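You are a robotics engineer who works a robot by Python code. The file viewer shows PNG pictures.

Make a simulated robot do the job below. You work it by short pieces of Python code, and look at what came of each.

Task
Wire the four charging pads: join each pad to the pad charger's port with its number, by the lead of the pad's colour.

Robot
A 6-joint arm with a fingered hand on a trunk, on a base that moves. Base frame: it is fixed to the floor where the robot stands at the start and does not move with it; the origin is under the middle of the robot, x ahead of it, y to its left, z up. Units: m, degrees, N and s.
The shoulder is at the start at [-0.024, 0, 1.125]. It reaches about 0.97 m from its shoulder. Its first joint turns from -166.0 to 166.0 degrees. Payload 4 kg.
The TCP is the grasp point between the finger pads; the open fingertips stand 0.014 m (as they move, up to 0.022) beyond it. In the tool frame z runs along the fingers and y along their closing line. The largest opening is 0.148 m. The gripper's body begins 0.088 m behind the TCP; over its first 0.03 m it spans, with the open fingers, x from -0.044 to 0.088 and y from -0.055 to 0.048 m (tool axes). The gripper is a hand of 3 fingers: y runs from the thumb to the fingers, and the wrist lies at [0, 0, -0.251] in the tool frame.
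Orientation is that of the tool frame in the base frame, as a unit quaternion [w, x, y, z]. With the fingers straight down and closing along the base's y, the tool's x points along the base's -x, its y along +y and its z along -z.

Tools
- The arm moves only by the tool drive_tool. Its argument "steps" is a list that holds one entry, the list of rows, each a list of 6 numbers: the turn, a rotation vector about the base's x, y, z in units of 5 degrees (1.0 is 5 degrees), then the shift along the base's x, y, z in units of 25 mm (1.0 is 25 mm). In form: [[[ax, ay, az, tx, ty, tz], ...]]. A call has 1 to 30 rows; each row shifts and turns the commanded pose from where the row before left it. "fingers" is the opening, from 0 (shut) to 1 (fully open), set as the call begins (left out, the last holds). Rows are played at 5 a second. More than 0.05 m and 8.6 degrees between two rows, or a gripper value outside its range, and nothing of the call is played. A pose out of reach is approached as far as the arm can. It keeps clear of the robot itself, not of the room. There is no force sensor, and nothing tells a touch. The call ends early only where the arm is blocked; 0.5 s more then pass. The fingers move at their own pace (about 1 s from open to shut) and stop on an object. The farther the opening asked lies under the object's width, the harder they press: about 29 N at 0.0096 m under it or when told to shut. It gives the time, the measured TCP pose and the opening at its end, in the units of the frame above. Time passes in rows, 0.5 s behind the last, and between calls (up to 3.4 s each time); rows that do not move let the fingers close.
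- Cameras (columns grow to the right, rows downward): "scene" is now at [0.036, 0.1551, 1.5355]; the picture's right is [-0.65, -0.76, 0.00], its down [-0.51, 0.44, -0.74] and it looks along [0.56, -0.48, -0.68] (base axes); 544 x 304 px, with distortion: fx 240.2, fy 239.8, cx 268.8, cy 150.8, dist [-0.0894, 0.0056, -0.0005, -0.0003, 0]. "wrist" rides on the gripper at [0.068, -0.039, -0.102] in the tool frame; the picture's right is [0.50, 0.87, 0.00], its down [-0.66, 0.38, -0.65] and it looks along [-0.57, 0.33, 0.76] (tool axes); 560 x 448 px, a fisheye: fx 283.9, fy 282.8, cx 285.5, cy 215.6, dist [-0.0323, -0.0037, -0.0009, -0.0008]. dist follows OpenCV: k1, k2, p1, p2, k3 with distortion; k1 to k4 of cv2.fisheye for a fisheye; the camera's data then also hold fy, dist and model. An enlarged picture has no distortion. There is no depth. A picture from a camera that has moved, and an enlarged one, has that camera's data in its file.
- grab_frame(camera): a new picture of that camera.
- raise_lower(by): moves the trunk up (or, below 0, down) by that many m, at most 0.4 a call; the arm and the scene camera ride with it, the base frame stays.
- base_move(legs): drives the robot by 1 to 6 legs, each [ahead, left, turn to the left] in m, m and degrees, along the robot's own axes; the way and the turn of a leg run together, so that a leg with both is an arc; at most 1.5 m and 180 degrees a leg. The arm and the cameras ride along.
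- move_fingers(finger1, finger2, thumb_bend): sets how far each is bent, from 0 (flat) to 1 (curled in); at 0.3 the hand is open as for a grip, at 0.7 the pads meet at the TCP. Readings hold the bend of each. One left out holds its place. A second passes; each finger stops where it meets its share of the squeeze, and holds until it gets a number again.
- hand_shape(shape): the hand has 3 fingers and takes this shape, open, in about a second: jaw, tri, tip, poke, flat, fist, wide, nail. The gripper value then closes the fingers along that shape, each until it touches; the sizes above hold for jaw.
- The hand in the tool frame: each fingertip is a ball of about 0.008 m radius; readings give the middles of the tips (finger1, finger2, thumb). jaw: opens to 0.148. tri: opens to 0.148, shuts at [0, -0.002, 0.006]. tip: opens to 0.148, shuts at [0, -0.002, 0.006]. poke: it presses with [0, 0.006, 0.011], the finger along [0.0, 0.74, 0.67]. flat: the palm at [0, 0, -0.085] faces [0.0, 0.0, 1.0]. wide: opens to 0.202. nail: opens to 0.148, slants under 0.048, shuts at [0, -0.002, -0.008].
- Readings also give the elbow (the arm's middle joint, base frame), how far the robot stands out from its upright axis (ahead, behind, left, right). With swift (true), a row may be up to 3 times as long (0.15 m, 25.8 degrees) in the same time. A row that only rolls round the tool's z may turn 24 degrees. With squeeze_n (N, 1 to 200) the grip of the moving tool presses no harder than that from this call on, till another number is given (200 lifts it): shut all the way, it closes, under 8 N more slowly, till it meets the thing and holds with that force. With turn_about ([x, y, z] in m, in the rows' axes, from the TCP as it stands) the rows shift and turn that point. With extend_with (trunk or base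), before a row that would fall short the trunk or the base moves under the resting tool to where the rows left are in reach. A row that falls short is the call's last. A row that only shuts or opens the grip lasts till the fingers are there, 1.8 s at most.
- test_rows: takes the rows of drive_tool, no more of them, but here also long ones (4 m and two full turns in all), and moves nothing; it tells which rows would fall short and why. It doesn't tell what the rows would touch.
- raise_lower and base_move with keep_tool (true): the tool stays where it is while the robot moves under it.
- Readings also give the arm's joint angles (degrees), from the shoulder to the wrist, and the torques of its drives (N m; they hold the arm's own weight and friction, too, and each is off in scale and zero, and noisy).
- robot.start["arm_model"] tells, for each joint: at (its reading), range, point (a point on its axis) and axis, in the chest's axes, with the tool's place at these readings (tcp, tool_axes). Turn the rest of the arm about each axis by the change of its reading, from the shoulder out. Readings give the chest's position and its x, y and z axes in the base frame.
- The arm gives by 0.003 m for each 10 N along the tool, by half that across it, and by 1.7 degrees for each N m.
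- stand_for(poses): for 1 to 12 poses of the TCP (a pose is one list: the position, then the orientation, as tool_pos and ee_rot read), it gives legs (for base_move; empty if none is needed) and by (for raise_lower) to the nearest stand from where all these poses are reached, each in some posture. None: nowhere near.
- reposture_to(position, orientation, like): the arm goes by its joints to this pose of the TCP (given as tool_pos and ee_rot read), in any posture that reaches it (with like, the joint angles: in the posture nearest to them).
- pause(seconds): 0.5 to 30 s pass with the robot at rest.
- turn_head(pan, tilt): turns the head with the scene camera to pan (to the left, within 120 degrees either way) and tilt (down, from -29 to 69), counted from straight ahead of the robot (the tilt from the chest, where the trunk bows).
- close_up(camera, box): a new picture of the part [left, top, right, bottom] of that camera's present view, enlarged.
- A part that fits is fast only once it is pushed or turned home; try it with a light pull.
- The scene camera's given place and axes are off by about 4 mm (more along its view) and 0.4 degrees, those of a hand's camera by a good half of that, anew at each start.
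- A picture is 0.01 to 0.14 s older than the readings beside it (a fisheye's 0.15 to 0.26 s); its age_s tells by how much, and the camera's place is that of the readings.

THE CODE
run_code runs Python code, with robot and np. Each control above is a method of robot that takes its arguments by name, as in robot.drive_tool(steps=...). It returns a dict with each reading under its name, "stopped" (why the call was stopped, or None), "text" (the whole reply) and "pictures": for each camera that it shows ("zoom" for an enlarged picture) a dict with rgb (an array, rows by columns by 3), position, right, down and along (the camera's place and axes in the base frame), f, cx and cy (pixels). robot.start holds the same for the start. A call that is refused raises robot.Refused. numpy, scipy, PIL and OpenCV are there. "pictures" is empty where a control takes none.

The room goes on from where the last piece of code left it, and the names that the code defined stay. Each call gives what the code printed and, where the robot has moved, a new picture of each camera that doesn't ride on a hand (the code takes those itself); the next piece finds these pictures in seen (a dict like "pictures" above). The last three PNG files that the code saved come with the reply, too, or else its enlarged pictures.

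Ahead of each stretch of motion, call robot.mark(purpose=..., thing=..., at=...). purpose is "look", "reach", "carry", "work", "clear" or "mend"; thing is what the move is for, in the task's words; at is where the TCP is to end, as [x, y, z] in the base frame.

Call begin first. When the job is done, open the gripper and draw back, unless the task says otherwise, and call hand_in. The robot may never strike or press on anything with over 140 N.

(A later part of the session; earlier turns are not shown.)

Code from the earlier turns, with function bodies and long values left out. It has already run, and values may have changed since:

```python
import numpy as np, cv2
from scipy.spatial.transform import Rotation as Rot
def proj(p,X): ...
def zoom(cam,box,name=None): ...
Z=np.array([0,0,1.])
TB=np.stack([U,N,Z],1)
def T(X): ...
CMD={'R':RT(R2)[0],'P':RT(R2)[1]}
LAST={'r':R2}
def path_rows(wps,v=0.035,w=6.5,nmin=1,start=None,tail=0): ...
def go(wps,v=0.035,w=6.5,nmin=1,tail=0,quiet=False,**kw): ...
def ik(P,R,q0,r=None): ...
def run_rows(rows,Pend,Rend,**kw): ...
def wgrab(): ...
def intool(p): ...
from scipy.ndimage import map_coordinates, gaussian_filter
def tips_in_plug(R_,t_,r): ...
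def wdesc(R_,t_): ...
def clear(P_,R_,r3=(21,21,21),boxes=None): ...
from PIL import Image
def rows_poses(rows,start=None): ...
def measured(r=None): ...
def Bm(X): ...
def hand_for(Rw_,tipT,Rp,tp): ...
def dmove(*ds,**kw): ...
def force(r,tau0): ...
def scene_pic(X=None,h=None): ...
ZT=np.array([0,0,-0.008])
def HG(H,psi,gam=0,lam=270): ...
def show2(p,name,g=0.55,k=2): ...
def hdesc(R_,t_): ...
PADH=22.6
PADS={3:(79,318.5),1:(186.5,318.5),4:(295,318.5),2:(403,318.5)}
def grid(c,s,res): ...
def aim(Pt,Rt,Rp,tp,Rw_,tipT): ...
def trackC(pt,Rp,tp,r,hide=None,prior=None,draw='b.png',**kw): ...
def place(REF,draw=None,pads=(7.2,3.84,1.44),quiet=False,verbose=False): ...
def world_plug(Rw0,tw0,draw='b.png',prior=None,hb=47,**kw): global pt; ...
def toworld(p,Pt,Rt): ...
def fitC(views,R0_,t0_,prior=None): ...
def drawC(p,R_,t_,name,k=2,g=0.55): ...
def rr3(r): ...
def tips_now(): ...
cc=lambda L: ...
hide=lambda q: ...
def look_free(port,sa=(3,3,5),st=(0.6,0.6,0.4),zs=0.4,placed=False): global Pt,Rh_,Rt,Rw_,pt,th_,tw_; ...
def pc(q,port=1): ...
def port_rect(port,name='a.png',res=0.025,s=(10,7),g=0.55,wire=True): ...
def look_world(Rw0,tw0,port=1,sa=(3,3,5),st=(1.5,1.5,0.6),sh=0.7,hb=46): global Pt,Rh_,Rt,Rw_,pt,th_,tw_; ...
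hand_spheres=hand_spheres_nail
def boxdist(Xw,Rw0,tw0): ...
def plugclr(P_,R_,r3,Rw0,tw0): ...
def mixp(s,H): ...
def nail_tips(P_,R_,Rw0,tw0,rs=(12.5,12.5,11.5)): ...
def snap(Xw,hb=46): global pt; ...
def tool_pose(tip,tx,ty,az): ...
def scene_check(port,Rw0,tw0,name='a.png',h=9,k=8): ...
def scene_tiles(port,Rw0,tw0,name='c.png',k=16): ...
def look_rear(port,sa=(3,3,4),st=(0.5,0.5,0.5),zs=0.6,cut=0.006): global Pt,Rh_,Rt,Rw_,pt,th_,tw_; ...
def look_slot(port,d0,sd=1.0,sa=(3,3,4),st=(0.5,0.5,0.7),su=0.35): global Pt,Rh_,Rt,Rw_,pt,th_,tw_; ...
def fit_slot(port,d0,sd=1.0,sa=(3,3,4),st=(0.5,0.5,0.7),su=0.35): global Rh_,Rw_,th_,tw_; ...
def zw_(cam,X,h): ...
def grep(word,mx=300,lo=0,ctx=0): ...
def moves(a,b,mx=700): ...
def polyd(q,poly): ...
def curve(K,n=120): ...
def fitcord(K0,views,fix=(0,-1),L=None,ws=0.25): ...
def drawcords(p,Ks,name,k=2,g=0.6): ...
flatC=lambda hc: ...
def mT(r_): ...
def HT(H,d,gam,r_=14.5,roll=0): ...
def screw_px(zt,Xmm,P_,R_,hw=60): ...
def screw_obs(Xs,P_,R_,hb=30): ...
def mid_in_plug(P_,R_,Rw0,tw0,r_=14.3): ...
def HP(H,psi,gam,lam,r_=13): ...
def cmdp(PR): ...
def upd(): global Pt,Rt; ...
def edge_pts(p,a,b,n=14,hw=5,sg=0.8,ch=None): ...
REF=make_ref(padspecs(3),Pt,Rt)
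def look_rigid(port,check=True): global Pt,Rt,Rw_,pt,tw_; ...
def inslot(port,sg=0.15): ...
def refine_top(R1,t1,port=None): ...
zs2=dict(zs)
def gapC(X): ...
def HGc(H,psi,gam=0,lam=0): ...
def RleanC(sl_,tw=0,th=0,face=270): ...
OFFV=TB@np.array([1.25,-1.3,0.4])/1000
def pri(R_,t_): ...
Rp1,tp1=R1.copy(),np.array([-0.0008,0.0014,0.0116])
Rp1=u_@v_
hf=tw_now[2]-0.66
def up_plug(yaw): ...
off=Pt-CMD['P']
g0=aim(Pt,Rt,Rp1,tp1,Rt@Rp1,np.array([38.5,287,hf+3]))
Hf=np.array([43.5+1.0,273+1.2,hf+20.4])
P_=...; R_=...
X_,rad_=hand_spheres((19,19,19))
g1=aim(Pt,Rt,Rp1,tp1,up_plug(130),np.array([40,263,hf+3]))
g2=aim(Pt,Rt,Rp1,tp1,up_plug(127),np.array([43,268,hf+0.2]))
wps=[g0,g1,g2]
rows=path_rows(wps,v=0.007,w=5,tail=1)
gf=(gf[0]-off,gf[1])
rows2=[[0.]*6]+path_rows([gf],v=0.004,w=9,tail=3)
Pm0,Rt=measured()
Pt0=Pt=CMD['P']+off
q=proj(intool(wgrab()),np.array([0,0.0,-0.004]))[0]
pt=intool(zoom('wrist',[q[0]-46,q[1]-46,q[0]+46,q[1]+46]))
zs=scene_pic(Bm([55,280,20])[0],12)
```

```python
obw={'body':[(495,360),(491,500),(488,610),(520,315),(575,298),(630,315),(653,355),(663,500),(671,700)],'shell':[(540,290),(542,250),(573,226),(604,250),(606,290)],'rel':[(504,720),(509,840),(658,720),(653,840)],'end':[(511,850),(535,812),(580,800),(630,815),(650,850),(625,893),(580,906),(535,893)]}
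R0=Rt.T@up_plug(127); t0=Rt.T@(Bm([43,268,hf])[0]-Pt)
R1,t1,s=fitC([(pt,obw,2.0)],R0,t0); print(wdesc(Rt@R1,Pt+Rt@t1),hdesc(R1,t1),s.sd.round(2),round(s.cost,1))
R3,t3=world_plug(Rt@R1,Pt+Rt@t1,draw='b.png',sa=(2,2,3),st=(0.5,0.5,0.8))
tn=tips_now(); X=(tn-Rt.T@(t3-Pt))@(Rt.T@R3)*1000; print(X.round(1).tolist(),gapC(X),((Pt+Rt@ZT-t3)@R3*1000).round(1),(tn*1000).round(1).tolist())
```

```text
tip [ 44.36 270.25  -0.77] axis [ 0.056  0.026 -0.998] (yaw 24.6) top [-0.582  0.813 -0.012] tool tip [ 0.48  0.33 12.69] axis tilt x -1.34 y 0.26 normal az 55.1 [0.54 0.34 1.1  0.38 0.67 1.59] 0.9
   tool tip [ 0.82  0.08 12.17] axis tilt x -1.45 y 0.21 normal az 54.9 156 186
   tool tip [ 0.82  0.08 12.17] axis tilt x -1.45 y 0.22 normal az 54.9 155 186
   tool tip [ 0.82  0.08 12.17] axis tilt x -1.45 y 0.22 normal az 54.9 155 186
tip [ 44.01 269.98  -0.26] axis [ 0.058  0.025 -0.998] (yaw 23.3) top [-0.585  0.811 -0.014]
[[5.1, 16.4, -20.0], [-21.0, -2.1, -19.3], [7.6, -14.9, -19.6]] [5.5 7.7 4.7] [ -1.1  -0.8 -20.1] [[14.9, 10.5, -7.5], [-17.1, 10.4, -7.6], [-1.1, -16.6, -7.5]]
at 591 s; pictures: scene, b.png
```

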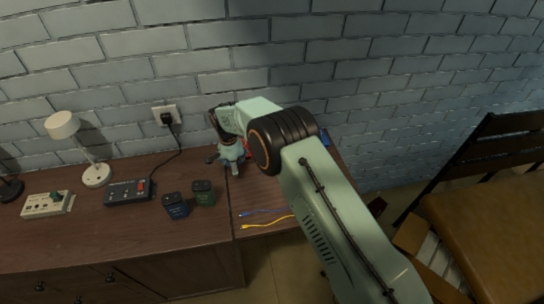

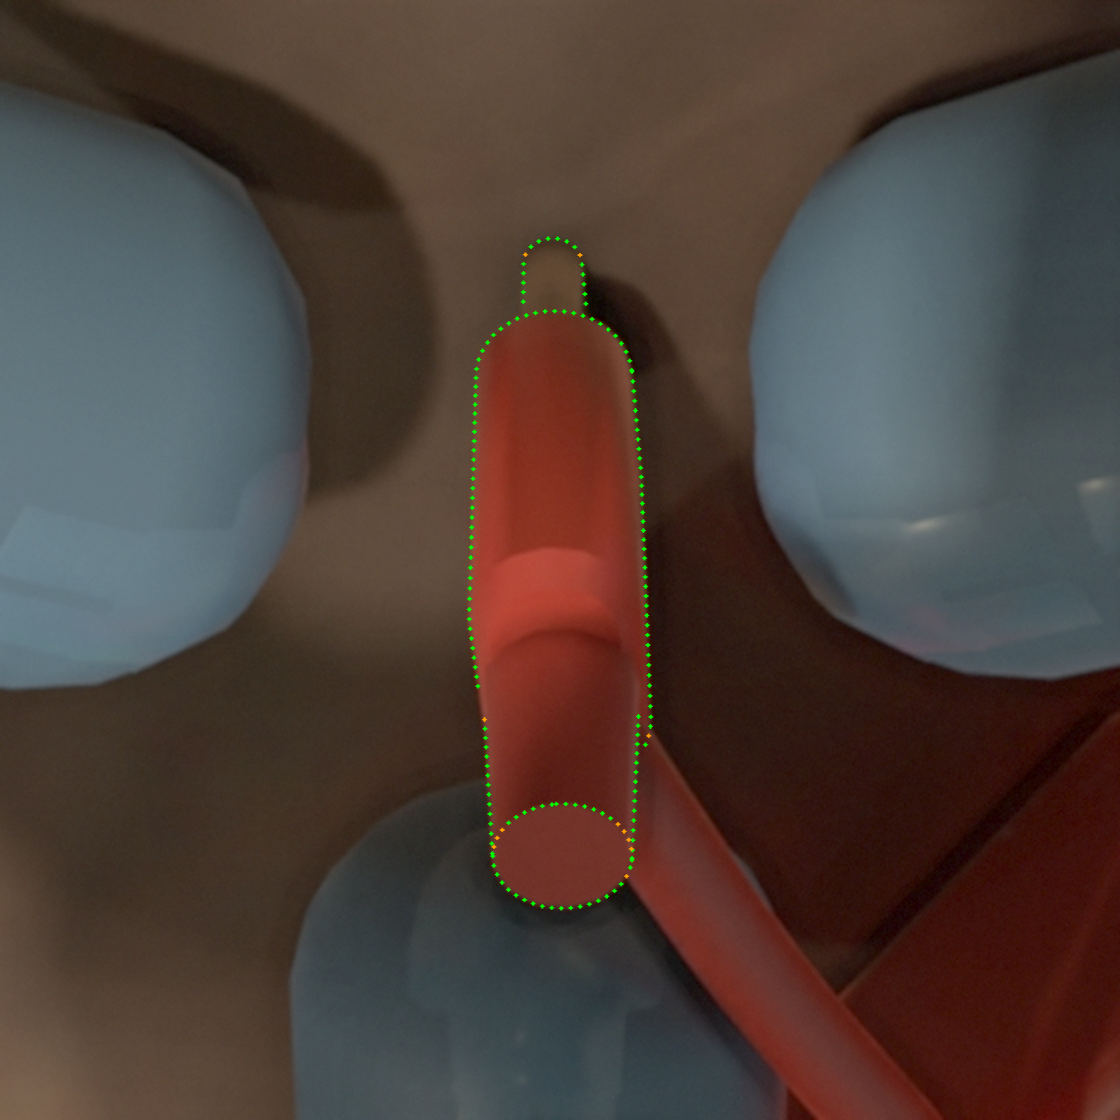

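```python
r=dmove([0,0,0],tail=3,fingers=0.02,squeeze_n=6)
Rp_,tp_=Rt.T@R3,Rt.T@(t3-Pt)
q=proj(intool(wgrab()),tp_-Rp_[:,2]*0.017)[0]; pt=intool(zoom('wrist',[q[0]-46,q[1]-46,q[0]+46,q[1]+46]))
L=trackC(pt,Rp_,tp_,r,None,None,'b.png',sa=(5,5,8),st=(1,1,1),n=4000,keep=8); print(tips_in_plug(L[0][0],L[0][1],r).round(1).tolist(),rr3(r))
show2(pt,'a.png',0.6,2)
```

```text
t 592.8 tcp(T) [ 44.0125 271.0846  12.2   ] err mm(T) [1.629  0.2834 0.0763] rot err [-0.0369 -0.1509 -0.4226] stopped None
 bend [0.73, 0.74, 0.62] tips [[0.0091, 0.0059, -0.0084], [-0.0073, 0.0054, -0.0086], [-0.0001, -0.0116, -0.0085]] 
 q [-17.5, 60.8, 0.0, 57.2, -5.4, 54.4, 19.6] tau [0.34, -26.21, 0.58, -6.09, -0.08, -0.27, -0.08]
   tool tip [-1.54  0.44 11.44] axis tilt x -10.55 y 5.59 normal az 60.9 75 120
   tool tip [-1.52  0.43 11.39] axis tilt x -10.57 y 5.59 normal az 60.9 75 120
   tool tip [-1.52  0.43 11.4 ] axis tilt x -10.57 y 5.59 normal az 60.9 75 120
[[2.4, 9.9, -20.8], [-11.4, 1.5, -18.1], [2.8, -9.9, -20.9]] [10.8  9.1 11.6]
at 593 s; pictures: scene, b.png, a.png
```

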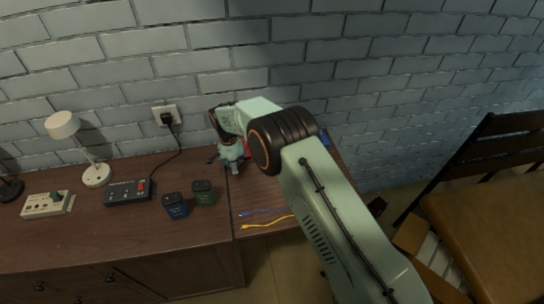

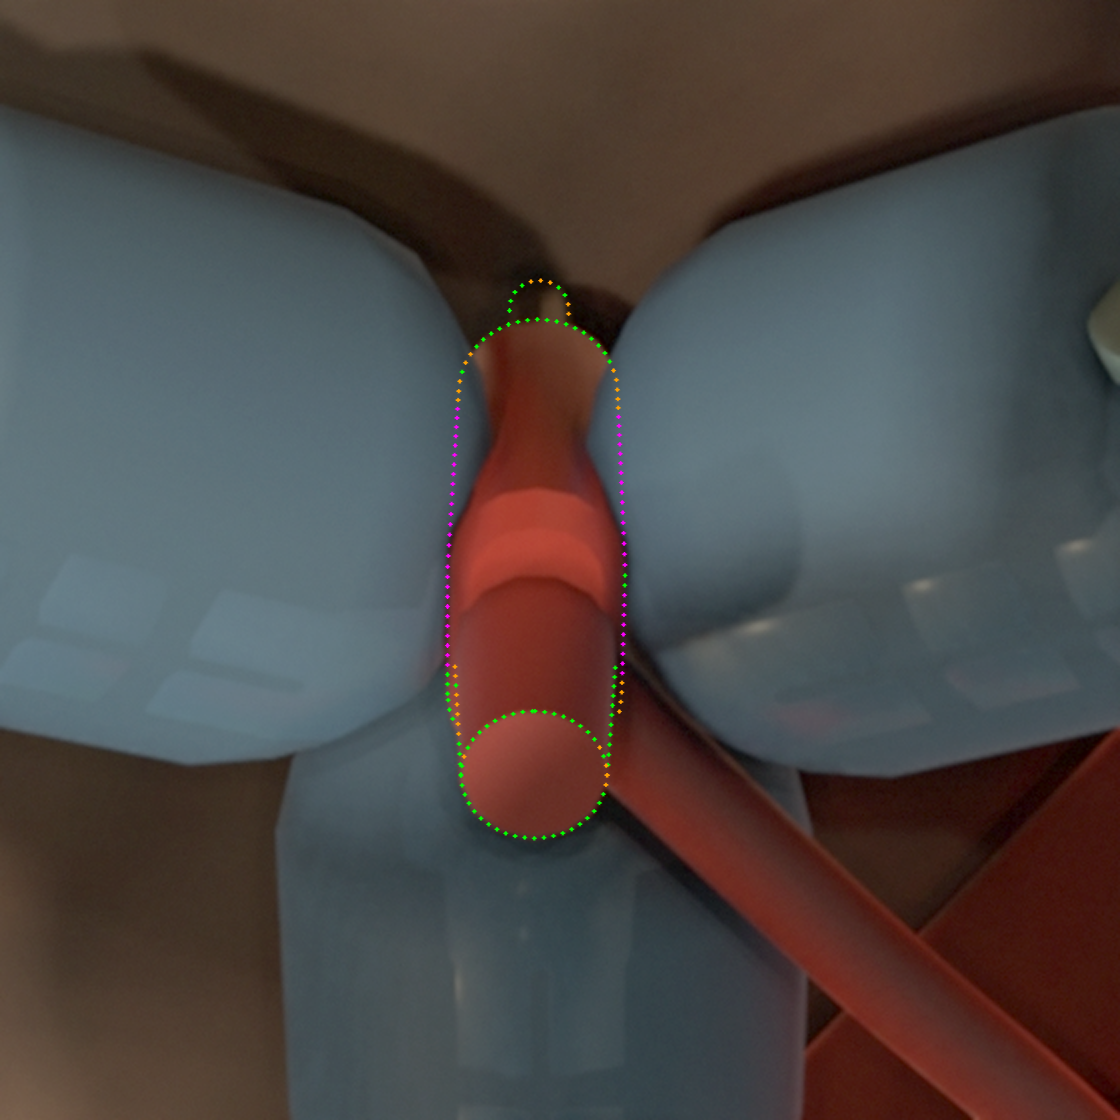

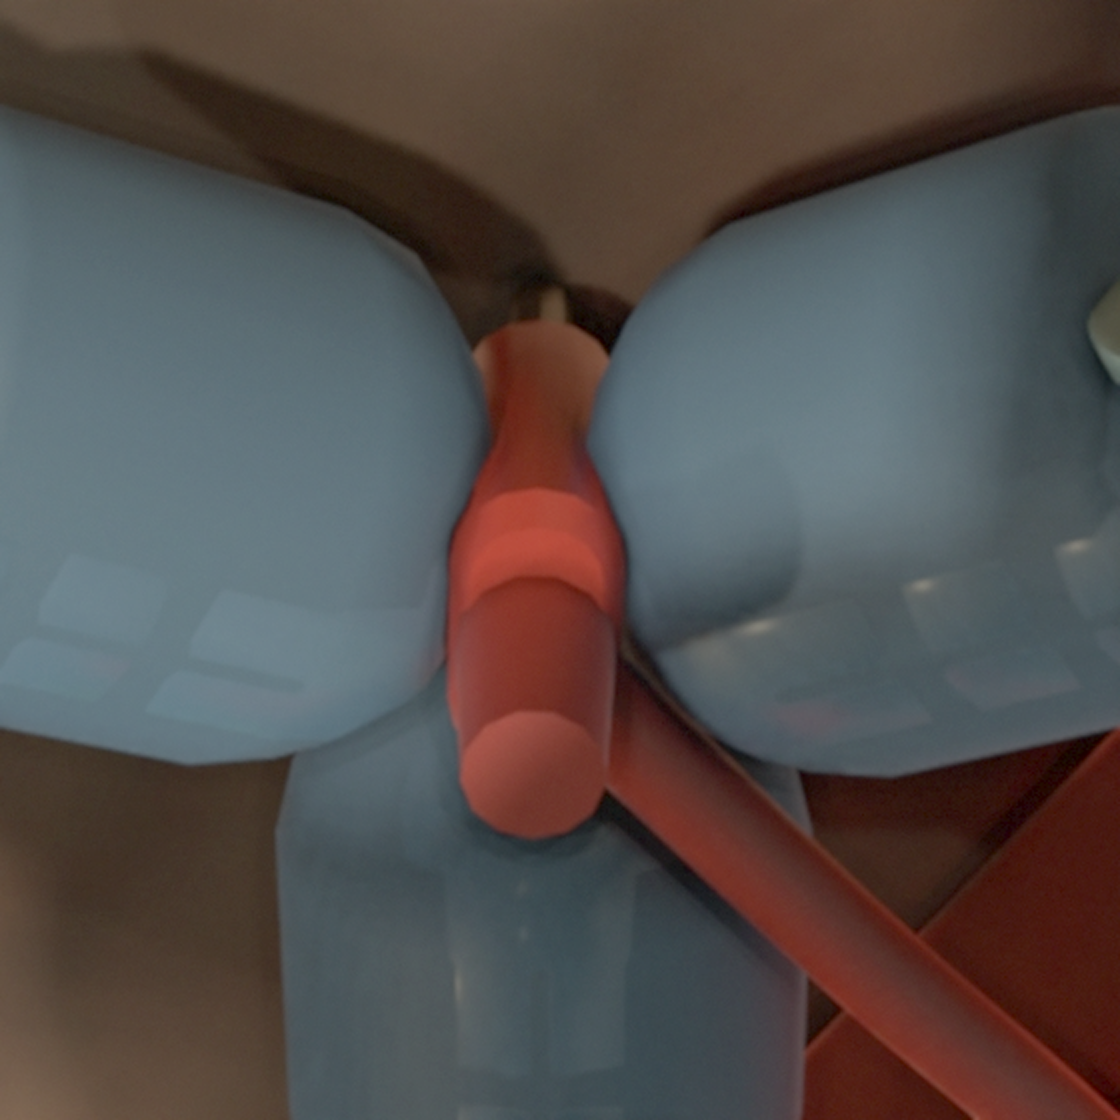

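```python
RpC,tpC=L[0][0],L[0][1]
Rw_t=RleanC(4,0,0,face=90); g=hand_for(Rw_t,np.array([79,318.5,PADH+4.5]),RpC,tpC); dRr=Rt@CMD['R'].T
gc=(g[0]-OFFV,g[1]); print(T(g[0]+g[1]@ZT)*1000,(g[1][:,2]@TB).round(3),clear(*g,(11,10,11.5)))
from scipy.spatial.transform import Slerp
sl=Slerp([0,1],Rot.from_matrix([CMD['R'],gc[1]])); H1=T(CMD['P']+CMD['R']@ZT)*1000; Hg=T(gc[0]+gc[1]@ZT)*1000
wps=[mixp(0.1,H1+[1,2,16]),mixp(0.45,H1+[9,16,33]),mixp(0.9,Hg+[-6,-8,6]),gc]
rows=path_rows(wps,v=0.010,w=6,tail=3); print(len(rows)); q=np.array(LAST['r']['joint angles']); ok=True
for P_,R_ in rows_poses(rows)[:-3]:
    q,e=ik(P_,R_,q); ok&=e<1e-3; print((T(P_+OFFV+R_@tpC)*1000).round(1),clear(P_+OFFV,R_,(11,10,11.5)))
print(ok,q.round(0))
```

```text
[ 80.1479 318.7845  46.5717] [-0.139  0.004 -0.99 ] {'pad3': (14.0, 19), 'table': 36.6}
13
[ 45.7 270.6   5. ] {'pad3': (9.8, 24), 'table': 15.6}
[ 46.3 272.   13.3] {'table': 24.0}
[ 48.1 275.7  21.6] {'table': 32.3}
[ 51.  281.3  28.7] {'table': 39.3}
[ 55.1 287.7  33.1] {'table': 43.5}
[ 60.8 294.9  33.7] {'table': 43.8}
[ 66.8 302.4  33.4] {'table': 43.3}
[ 72.5 309.7  32.2] {'table': 41.9}
[ 77.1 315.8  29.1] {'table': 38.7}
[ 79.  318.5  27.1] {'pad3': (14.0, 19), 'table': 36.6}
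True [-10.  66.   0.  42.   7.  63.  36.]
at 593 s; pictures: none, as the robot has not moved
```

```python
robot.mark(purpose='carry',thing="red lead's small plug to pad 3's port",at=[float(x) for x in gc[0]])
r=run_rows(rows,*gc,fingers=0.0,squeeze_n=12); TAU0=r['joint torques']
Pt,Rt=place(REF,draw='c.png')
q=proj(intool(wgrab()),tpC-RpC[:,2]*0.014)[0]; pt=intool(zoom('wrist',[q[0]-46,q[1]-46,q[0]+46,q[1]+46]))
L=trackC(pt,RpC,tpC,r,None,None,'b.png',sa=(4,4,5),st=(1,1,1),n=4000,keep=8); print(tips_in_plug(L[0][0],L[0][1],r).round(1).tolist(),rr3(r))
print(wdesc(Rt@L[0][0],Pt+Rt@L[0][1])); port_rect(3)
```

```text
t 595.5 tcp(T) [ 78.7386 321.3332  37.7   ] err mm(T) [ 0.9489  1.2167 -0.5489] rot err [-0.053   0.0094 -0.2249] stopped None
 bend [0.73, 0.75, 0.62] tips [[0.0091, 0.0059, -0.0084], [-0.0066, 0.0044, -0.0093], [-0.0001, -0.0116, -0.0085]] 
 q [-10.2, 65.9, 0.0, 41.4, 7.2, 63.8, 36.1] tau [0.59, -27.35, 0.46, -6.68, 0.11, -0.35, -0.07]
place: true-read [ 0.44 -1.97  0.85] true-cmd [ 1.39 -0.75  0.3 ] rot [-0.06  0.    0.16] sd [0.15 0.06 0.27]
    [('port', 0.67, [0.0, -0.01]), ('screw', 0.69, [-0.07, -0.67]), ('flange', 0.72, [-0.04, 0.16])]
   tool tip [-0.51 -0.29 11.95] axis tilt x -8.90 y 4.43 normal az 62.4 83 125
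   tool tip [-0.52 -0.29 11.95] axis tilt x -8.90 y 4.43 normal az 62.4 83 125
   tool tip [-0.51 -0.3  11.95] axis tilt x -8.90 y 4.42 normal az 62.3 82 124
[[2.0, 9.9, -21.0], [-11.1, 1.3, -19.6], [2.0, -9.9, -21.1]] [10.8  7.9 11.6]
tip [ 77.84 318.87  26.68] axis [ 0.035 -0.007 -0.999] (yaw -10.6) top [ 0.021  1.    -0.006]
at 596 s; pictures: scene, c.png, b.png, a.png
```

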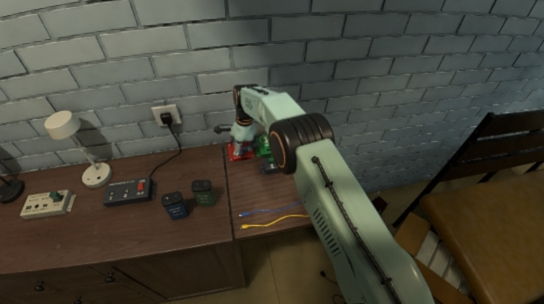

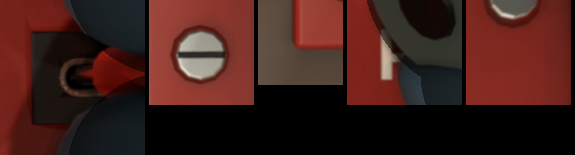

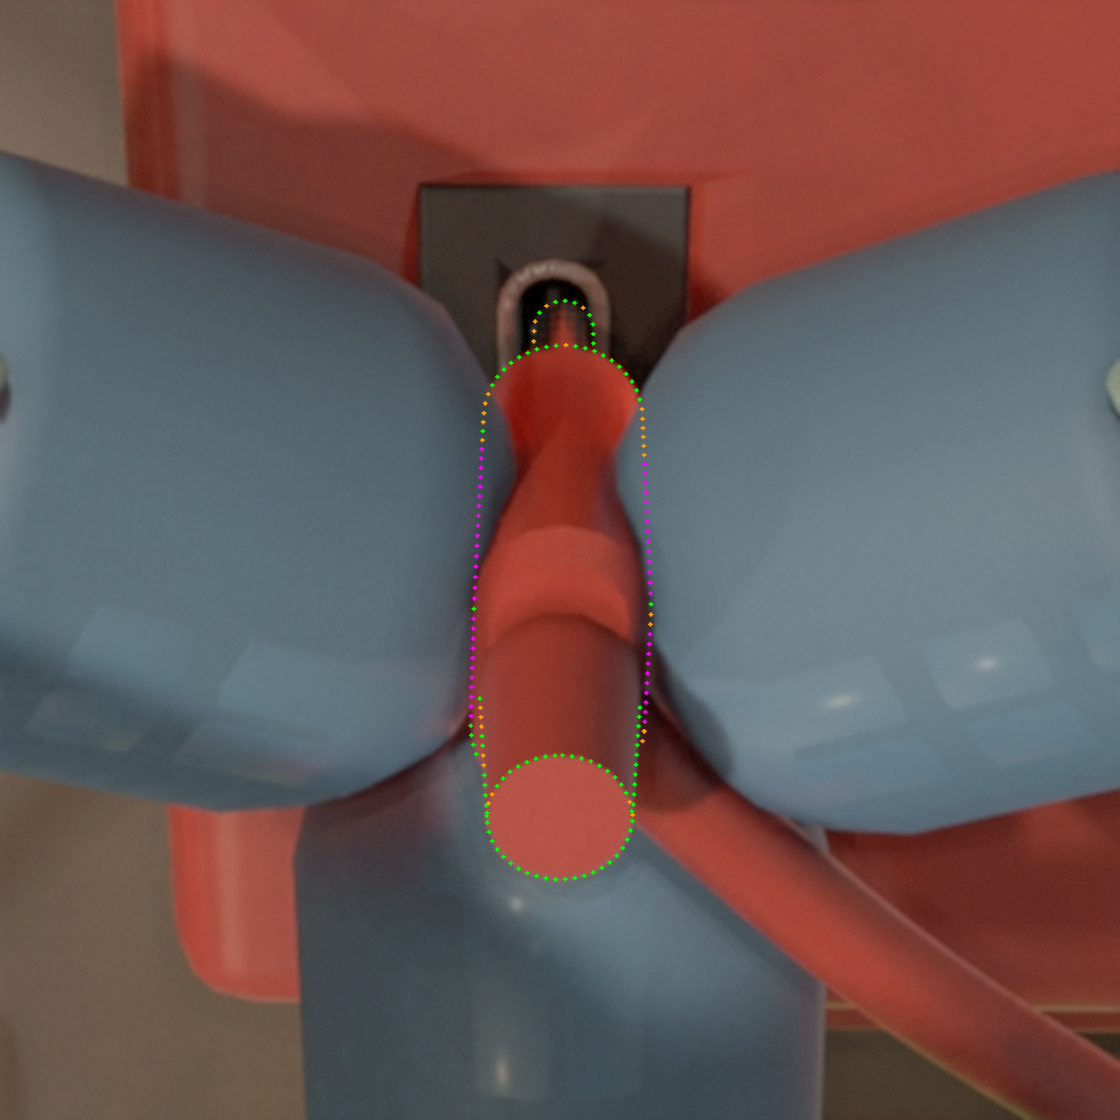

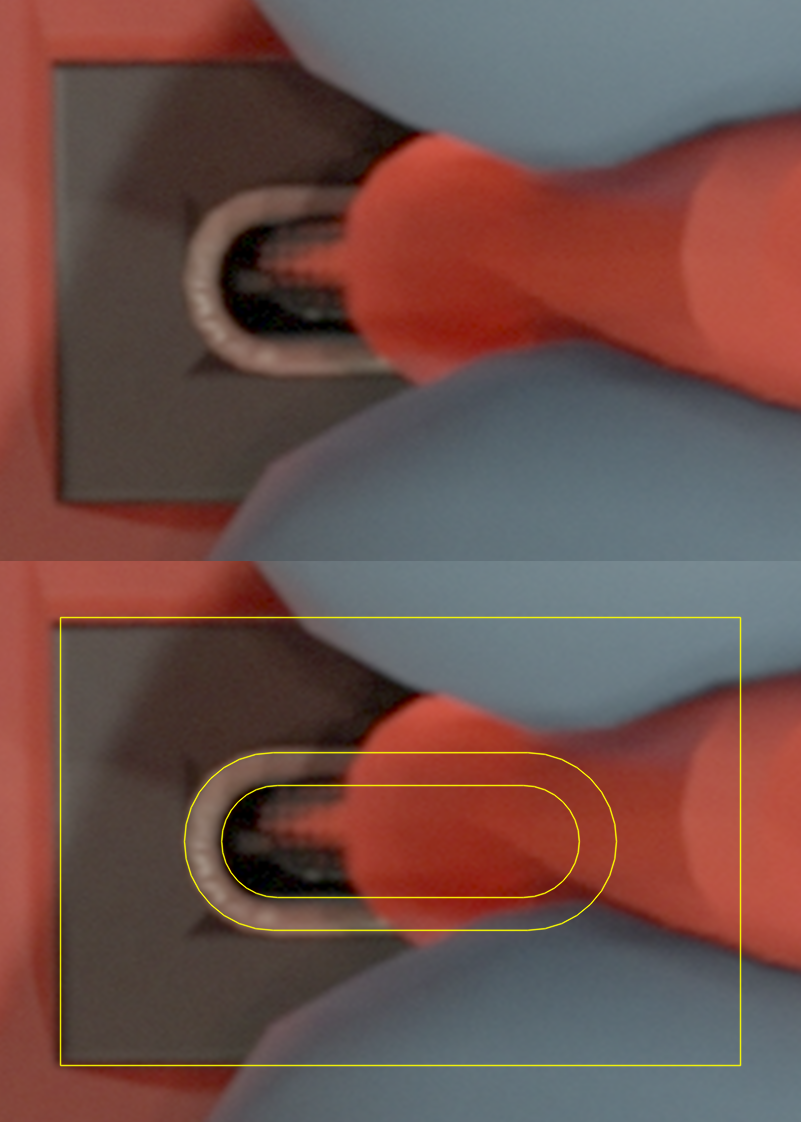

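```python
RpC,tpC=L[0][0],L[0][1]
g=aim(Pt,Rt,RpC,tpC,RleanC(2,0,0,face=90),np.array([79.25,318.5,PADH+1.3]))
print(((g[0]-CMD['P'])@TB*1000).round(2))
robot.mark(purpose='work',thing="red lead's small plug into pad 3's port",at=[float(x) for x in g[0]-Z*0.009])
r=go([g],v=0.002,w=2,tail=3)
look_rigid(3)
```

```text
[ 1.41 -0.41 -2.78]
t 597.0 tcp(T) [ 80.1493 320.8234  35.1   ] err mm(T) [ 0.9509  1.115  -0.3721] rot err [-0.3822 -0.0911 -0.0969] stopped None
 bend [0.73, 0.75, 0.62] tips [[0.0091, 0.0059, -0.0084], [-0.0066, 0.0044, -0.0093], [-0.0001, -0.0116, -0.0085]] 
 q [-10.1, 66.2, 0.0, 41.3, 7.2, 63.9, 34.6] tau [0.82, -27.4, 0.44, -7.25, 0.08, -0.2, -0.09]
true-cmd [ 0.88 -0.72  0.81] tip-port [-0.24 -0.04  1.81] s [ 0.036 -0.006 -0.999] (yaw -8.8) top [-0.002  1.    -0.006] force [-0.3 -0.5 -1.5] [10.8  7.9 11.6]
at 597 s; pictures: scene, b.png, a.png
```

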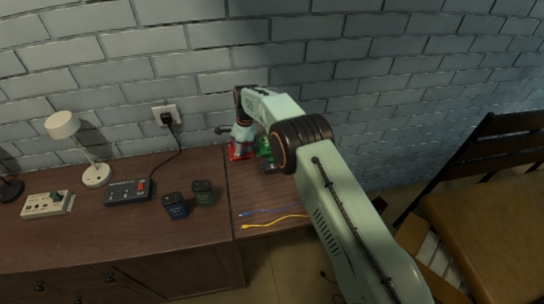

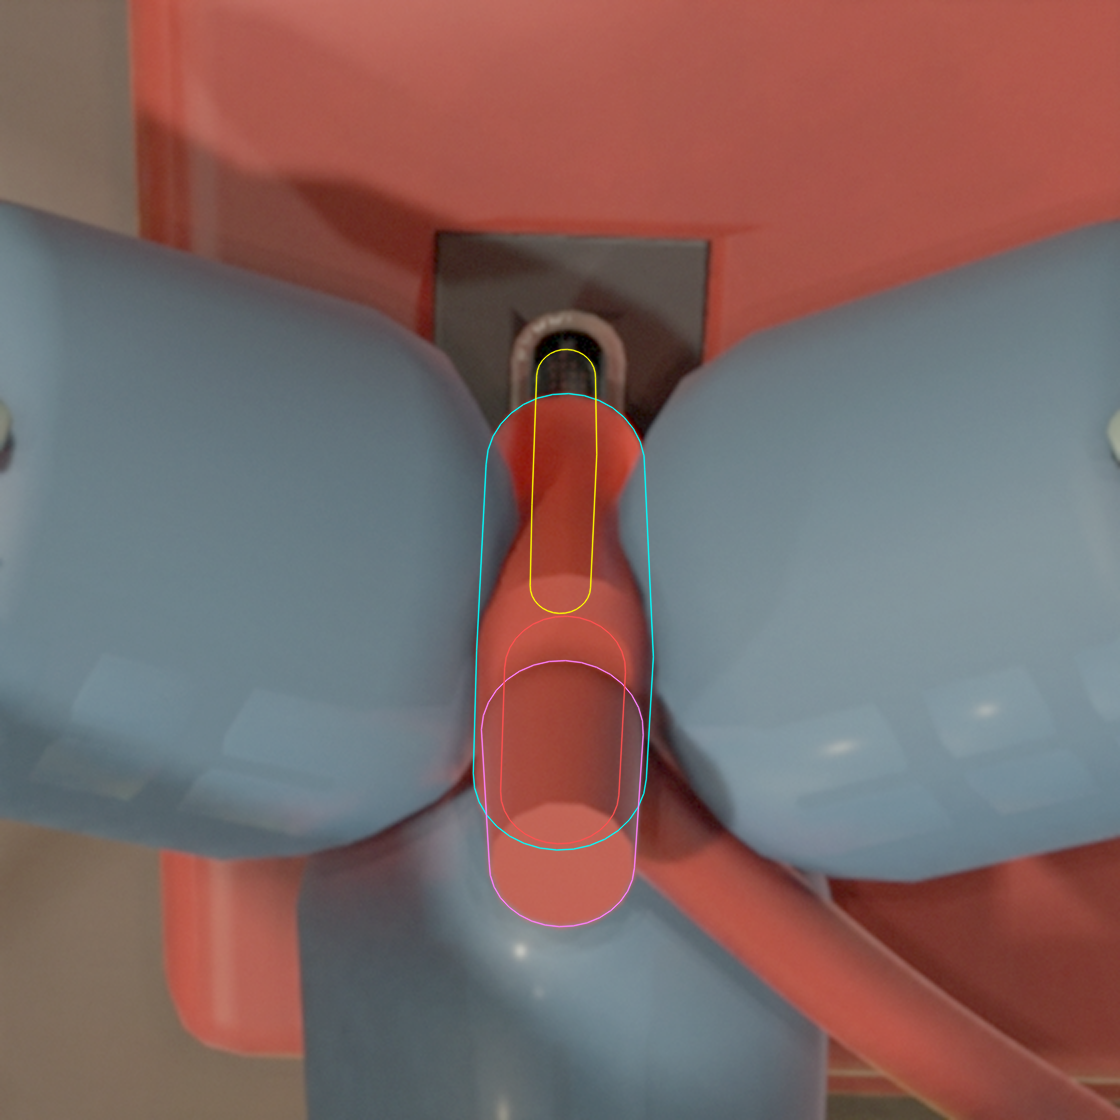

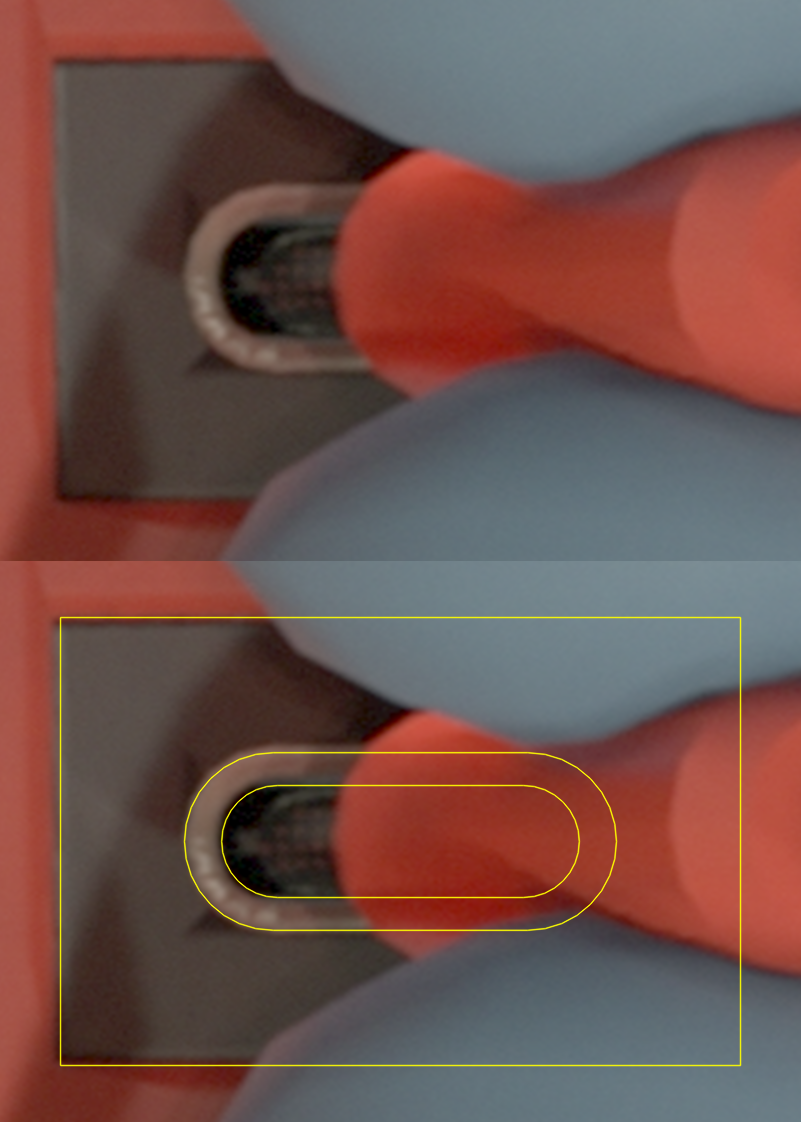

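```python
r=dmove([0.35,0,-0.6],[0,0,-1.2],[0,0,-1.3],tail=3)
look_rigid(3)
```

```text
t 598.3 tcp(T) [ 80.128  321.2351  32.9   ] err mm(T) [0.5796 1.5268 0.5279] rot err [-0.3822 -0.0911 -0.0969] stopped None
 bend [0.73, 0.75, 0.62] tips [[0.0091, 0.0059, -0.0084], [-0.0066, 0.0044, -0.0093], [-0.0001, -0.0116, -0.0085]] 
 q [-10.1, 66.4, 0.0, 41.2, 7.3, 63.7, 34.6] tau [0.81, -25.76, 0.66, -6.16, 0.07, -0.1, -0.09]
true-cmd [ 0.67 -1.09  0.71] tip-port [-0.1  -0.39 -1.39] s [ 0.037 -0.005 -0.999] (yaw -7.3) top [ 0.     1.    -0.005] force [-0.7 -0.6  1.1] [10.8  7.9 11.6]
at 598 s; pictures: scene, b.png, a.png
```

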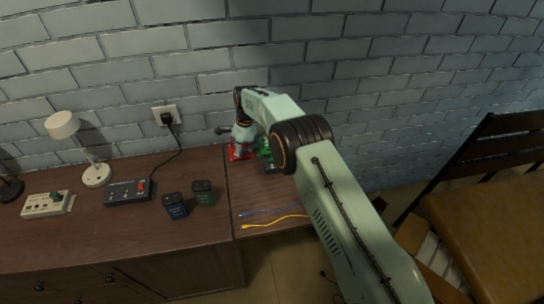

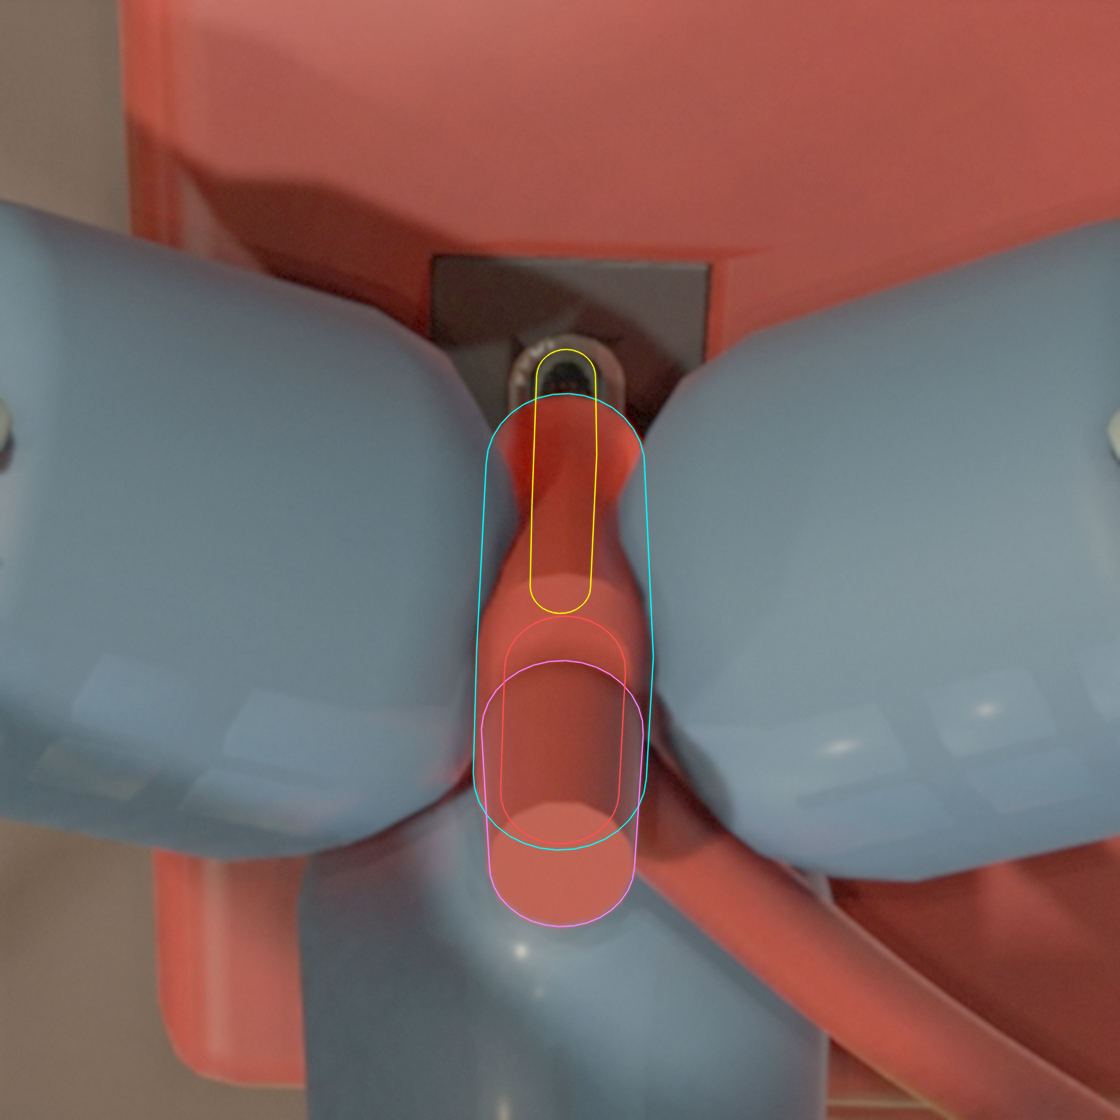

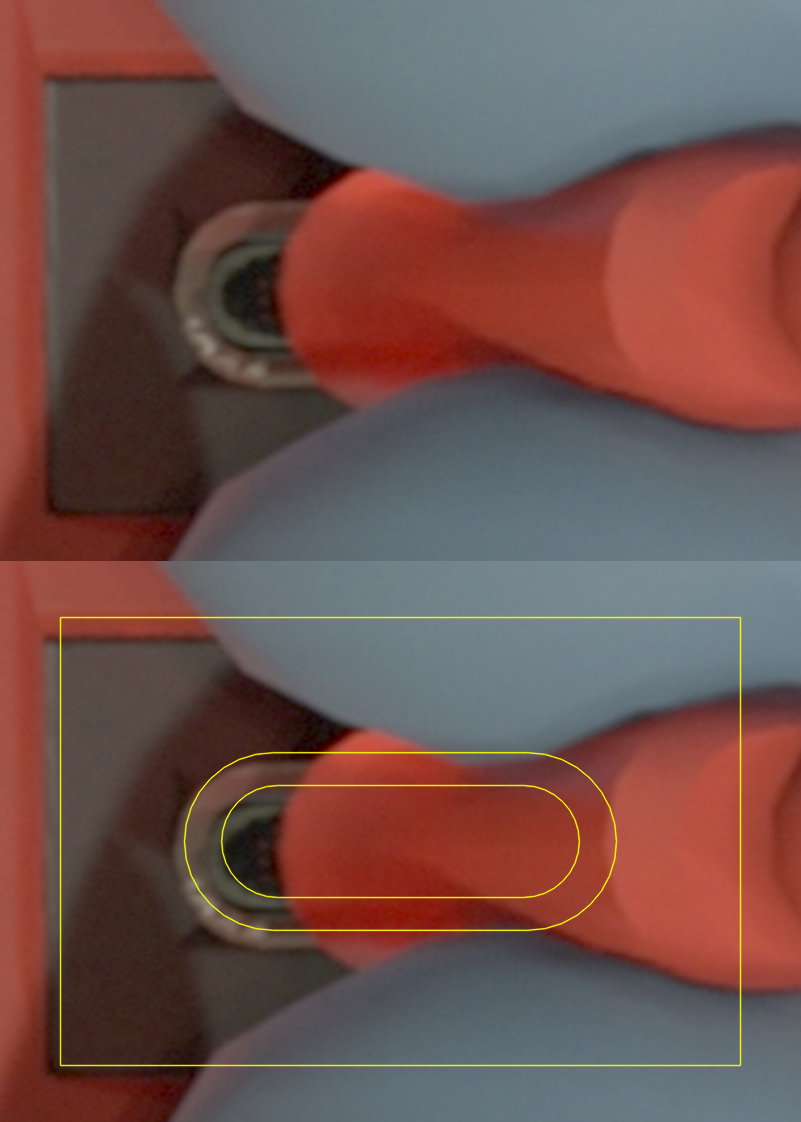

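```python
def port_big(port,name='a.png',n=6,c=(-3.5,0),s=(4,3.5),res=0.008,g=0.6):
    cc=np.r_[PADS[port][0]+0.15+c[0],PADS[port][1]+c[1],PADH]; X,sh=grid(cc,s,res)
    q0=proj(toworld(intool(wgrab()),Pt,Rt),Bm(cc)[0])[0]; acc=0
    for i in range(n):
        pz=intool(zoom('wrist',[q0[0]-23,q0[1]-23,q0[0]+23,q0[1]+23])); q=proj(toworld(pz,Pt,Rt),X)
        acc=acc+np.stack([map_coordinates(pz['rgb'][...,k].astype(np.float32),[q[:,1],q[:,0]],order=1,mode='nearest') for k in range(3)],1)
    I=(acc/n).reshape(*sh,3)[::-1]; I=(255*np.clip(I/np.percentile(I[...,1],99.5),0,1)**g).astype(np.uint8); Image.fromarray(I).save(name); return I
port_big(3);
```

```text
at 598 s; pictures: a.png
```

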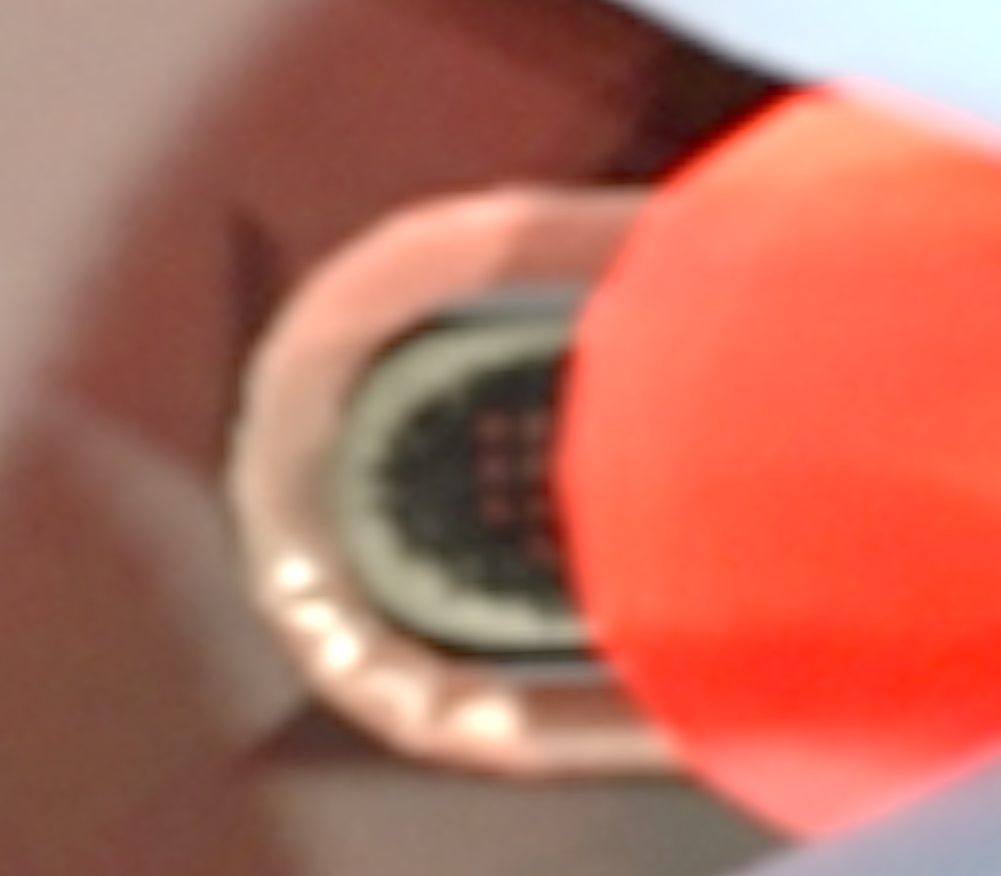

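```python
r=dmove([0.55,0,0],tail=3)
print((force(r,TAU0)@TB).round(1),rr3(r)); Pt=Pt+TB@np.array([0.5+0.25,0.37,0])/1000
port_big(3)
q=proj(intool(wgrab()),tpC-RpC[:,2]*0.012)[0]; pt=intool(zoom('wrist',[q[0]-46,q[1]-46,q[0]+46,q[1]+46])); drawC(pt,RpC,tpC,'b.png');
```

```text
t 599.2 tcp(T) [ 80.848  320.9324  31.8   ] err mm(T) [ 0.7496  1.2241 -0.5721] rot err [-0.3822 -0.0911 -0.0969] stopped None
 bend [0.73, 0.75, 0.62] tips [[0.0091, 0.0059, -0.0084], [-0.0066, 0.0044, -0.0093], [-0.0001, -0.0116, -0.0085]] 
 q [-10.0, 66.4, 0.0, 41.4, 7.3, 63.6, 34.5] tau [1.41, -25.75, 0.79, -6.16, -0.13, -0.07, -0.08]
[-0.5 -1.4  1. ] [10.8  7.9 11.6]
at 599 s; pictures: scene, a.png, b.png
```

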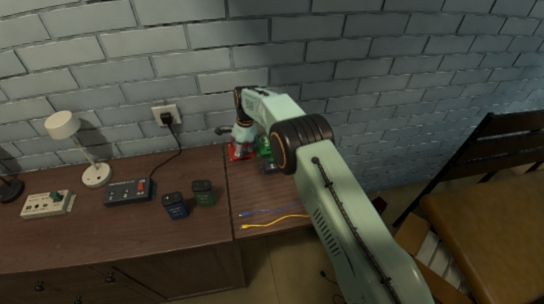

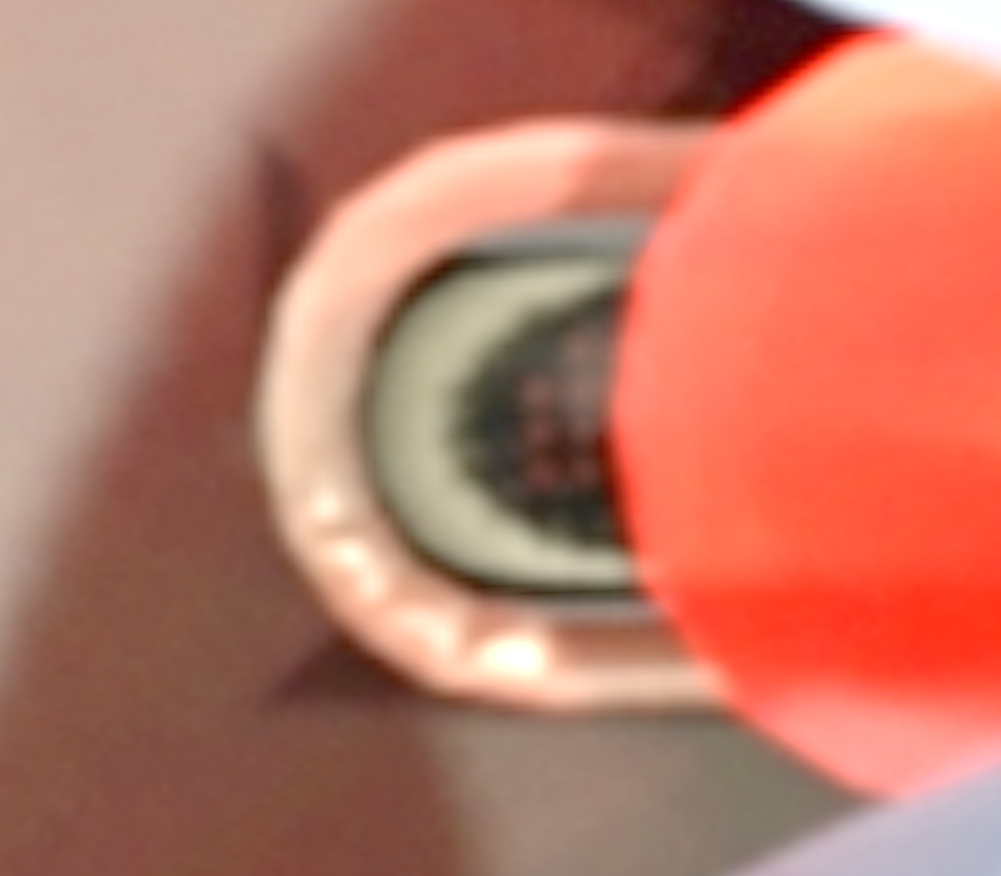

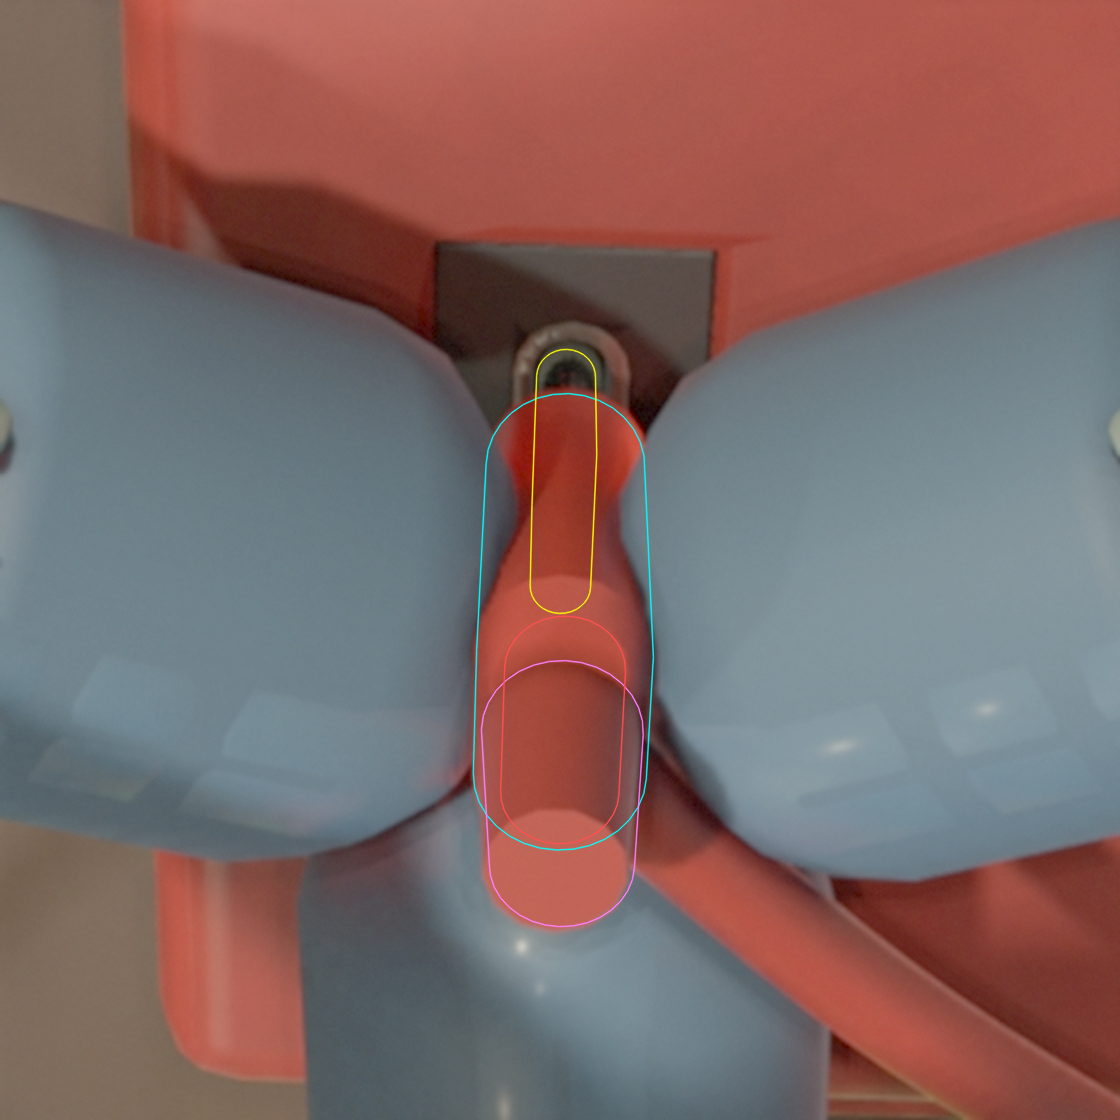

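```python
r=dmove([0,0,-0.7],[0,0,-0.7],tail=3)
print((force(r,TAU0)@TB).round(1),rr3(r)); Pt=Pt+TB@np.array([0.2,-0.5,-1.4])/1000
port_big(3)
q=proj(intool(wgrab()),tpC-RpC[:,2]*0.012)[0]; pt=intool(zoom('wrist',[q[0]-46,q[1]-46,q[0]+46,q[1]+46])); drawC(pt,RpC,tpC,'b.png');
```

```text
t 600.3 tcp(T) [ 81.3182 320.7625  29.5   ] err mm(T) [ 1.2198  1.0541 -1.4721] rot err [-0.3822 -0.0911 -0.0969] stopped None
 bend [0.73, 0.75, 0.62] tips [[0.0099, 0.007, -0.0081], [-0.0069, 0.0037, -0.0105], [-0.0001, -0.0116, -0.0085]] 
 q [-10.0, 66.5, 0.0, 41.2, 7.3, 63.6, 34.5] tau [1.47, -25.07, 0.37, -5.9, -0.03, -0.1, -0.06]
[-0.5 -1.2  1.9] [12.1  7.8 11.6]
at 600 s; pictures: scene, a.png, b.png
```

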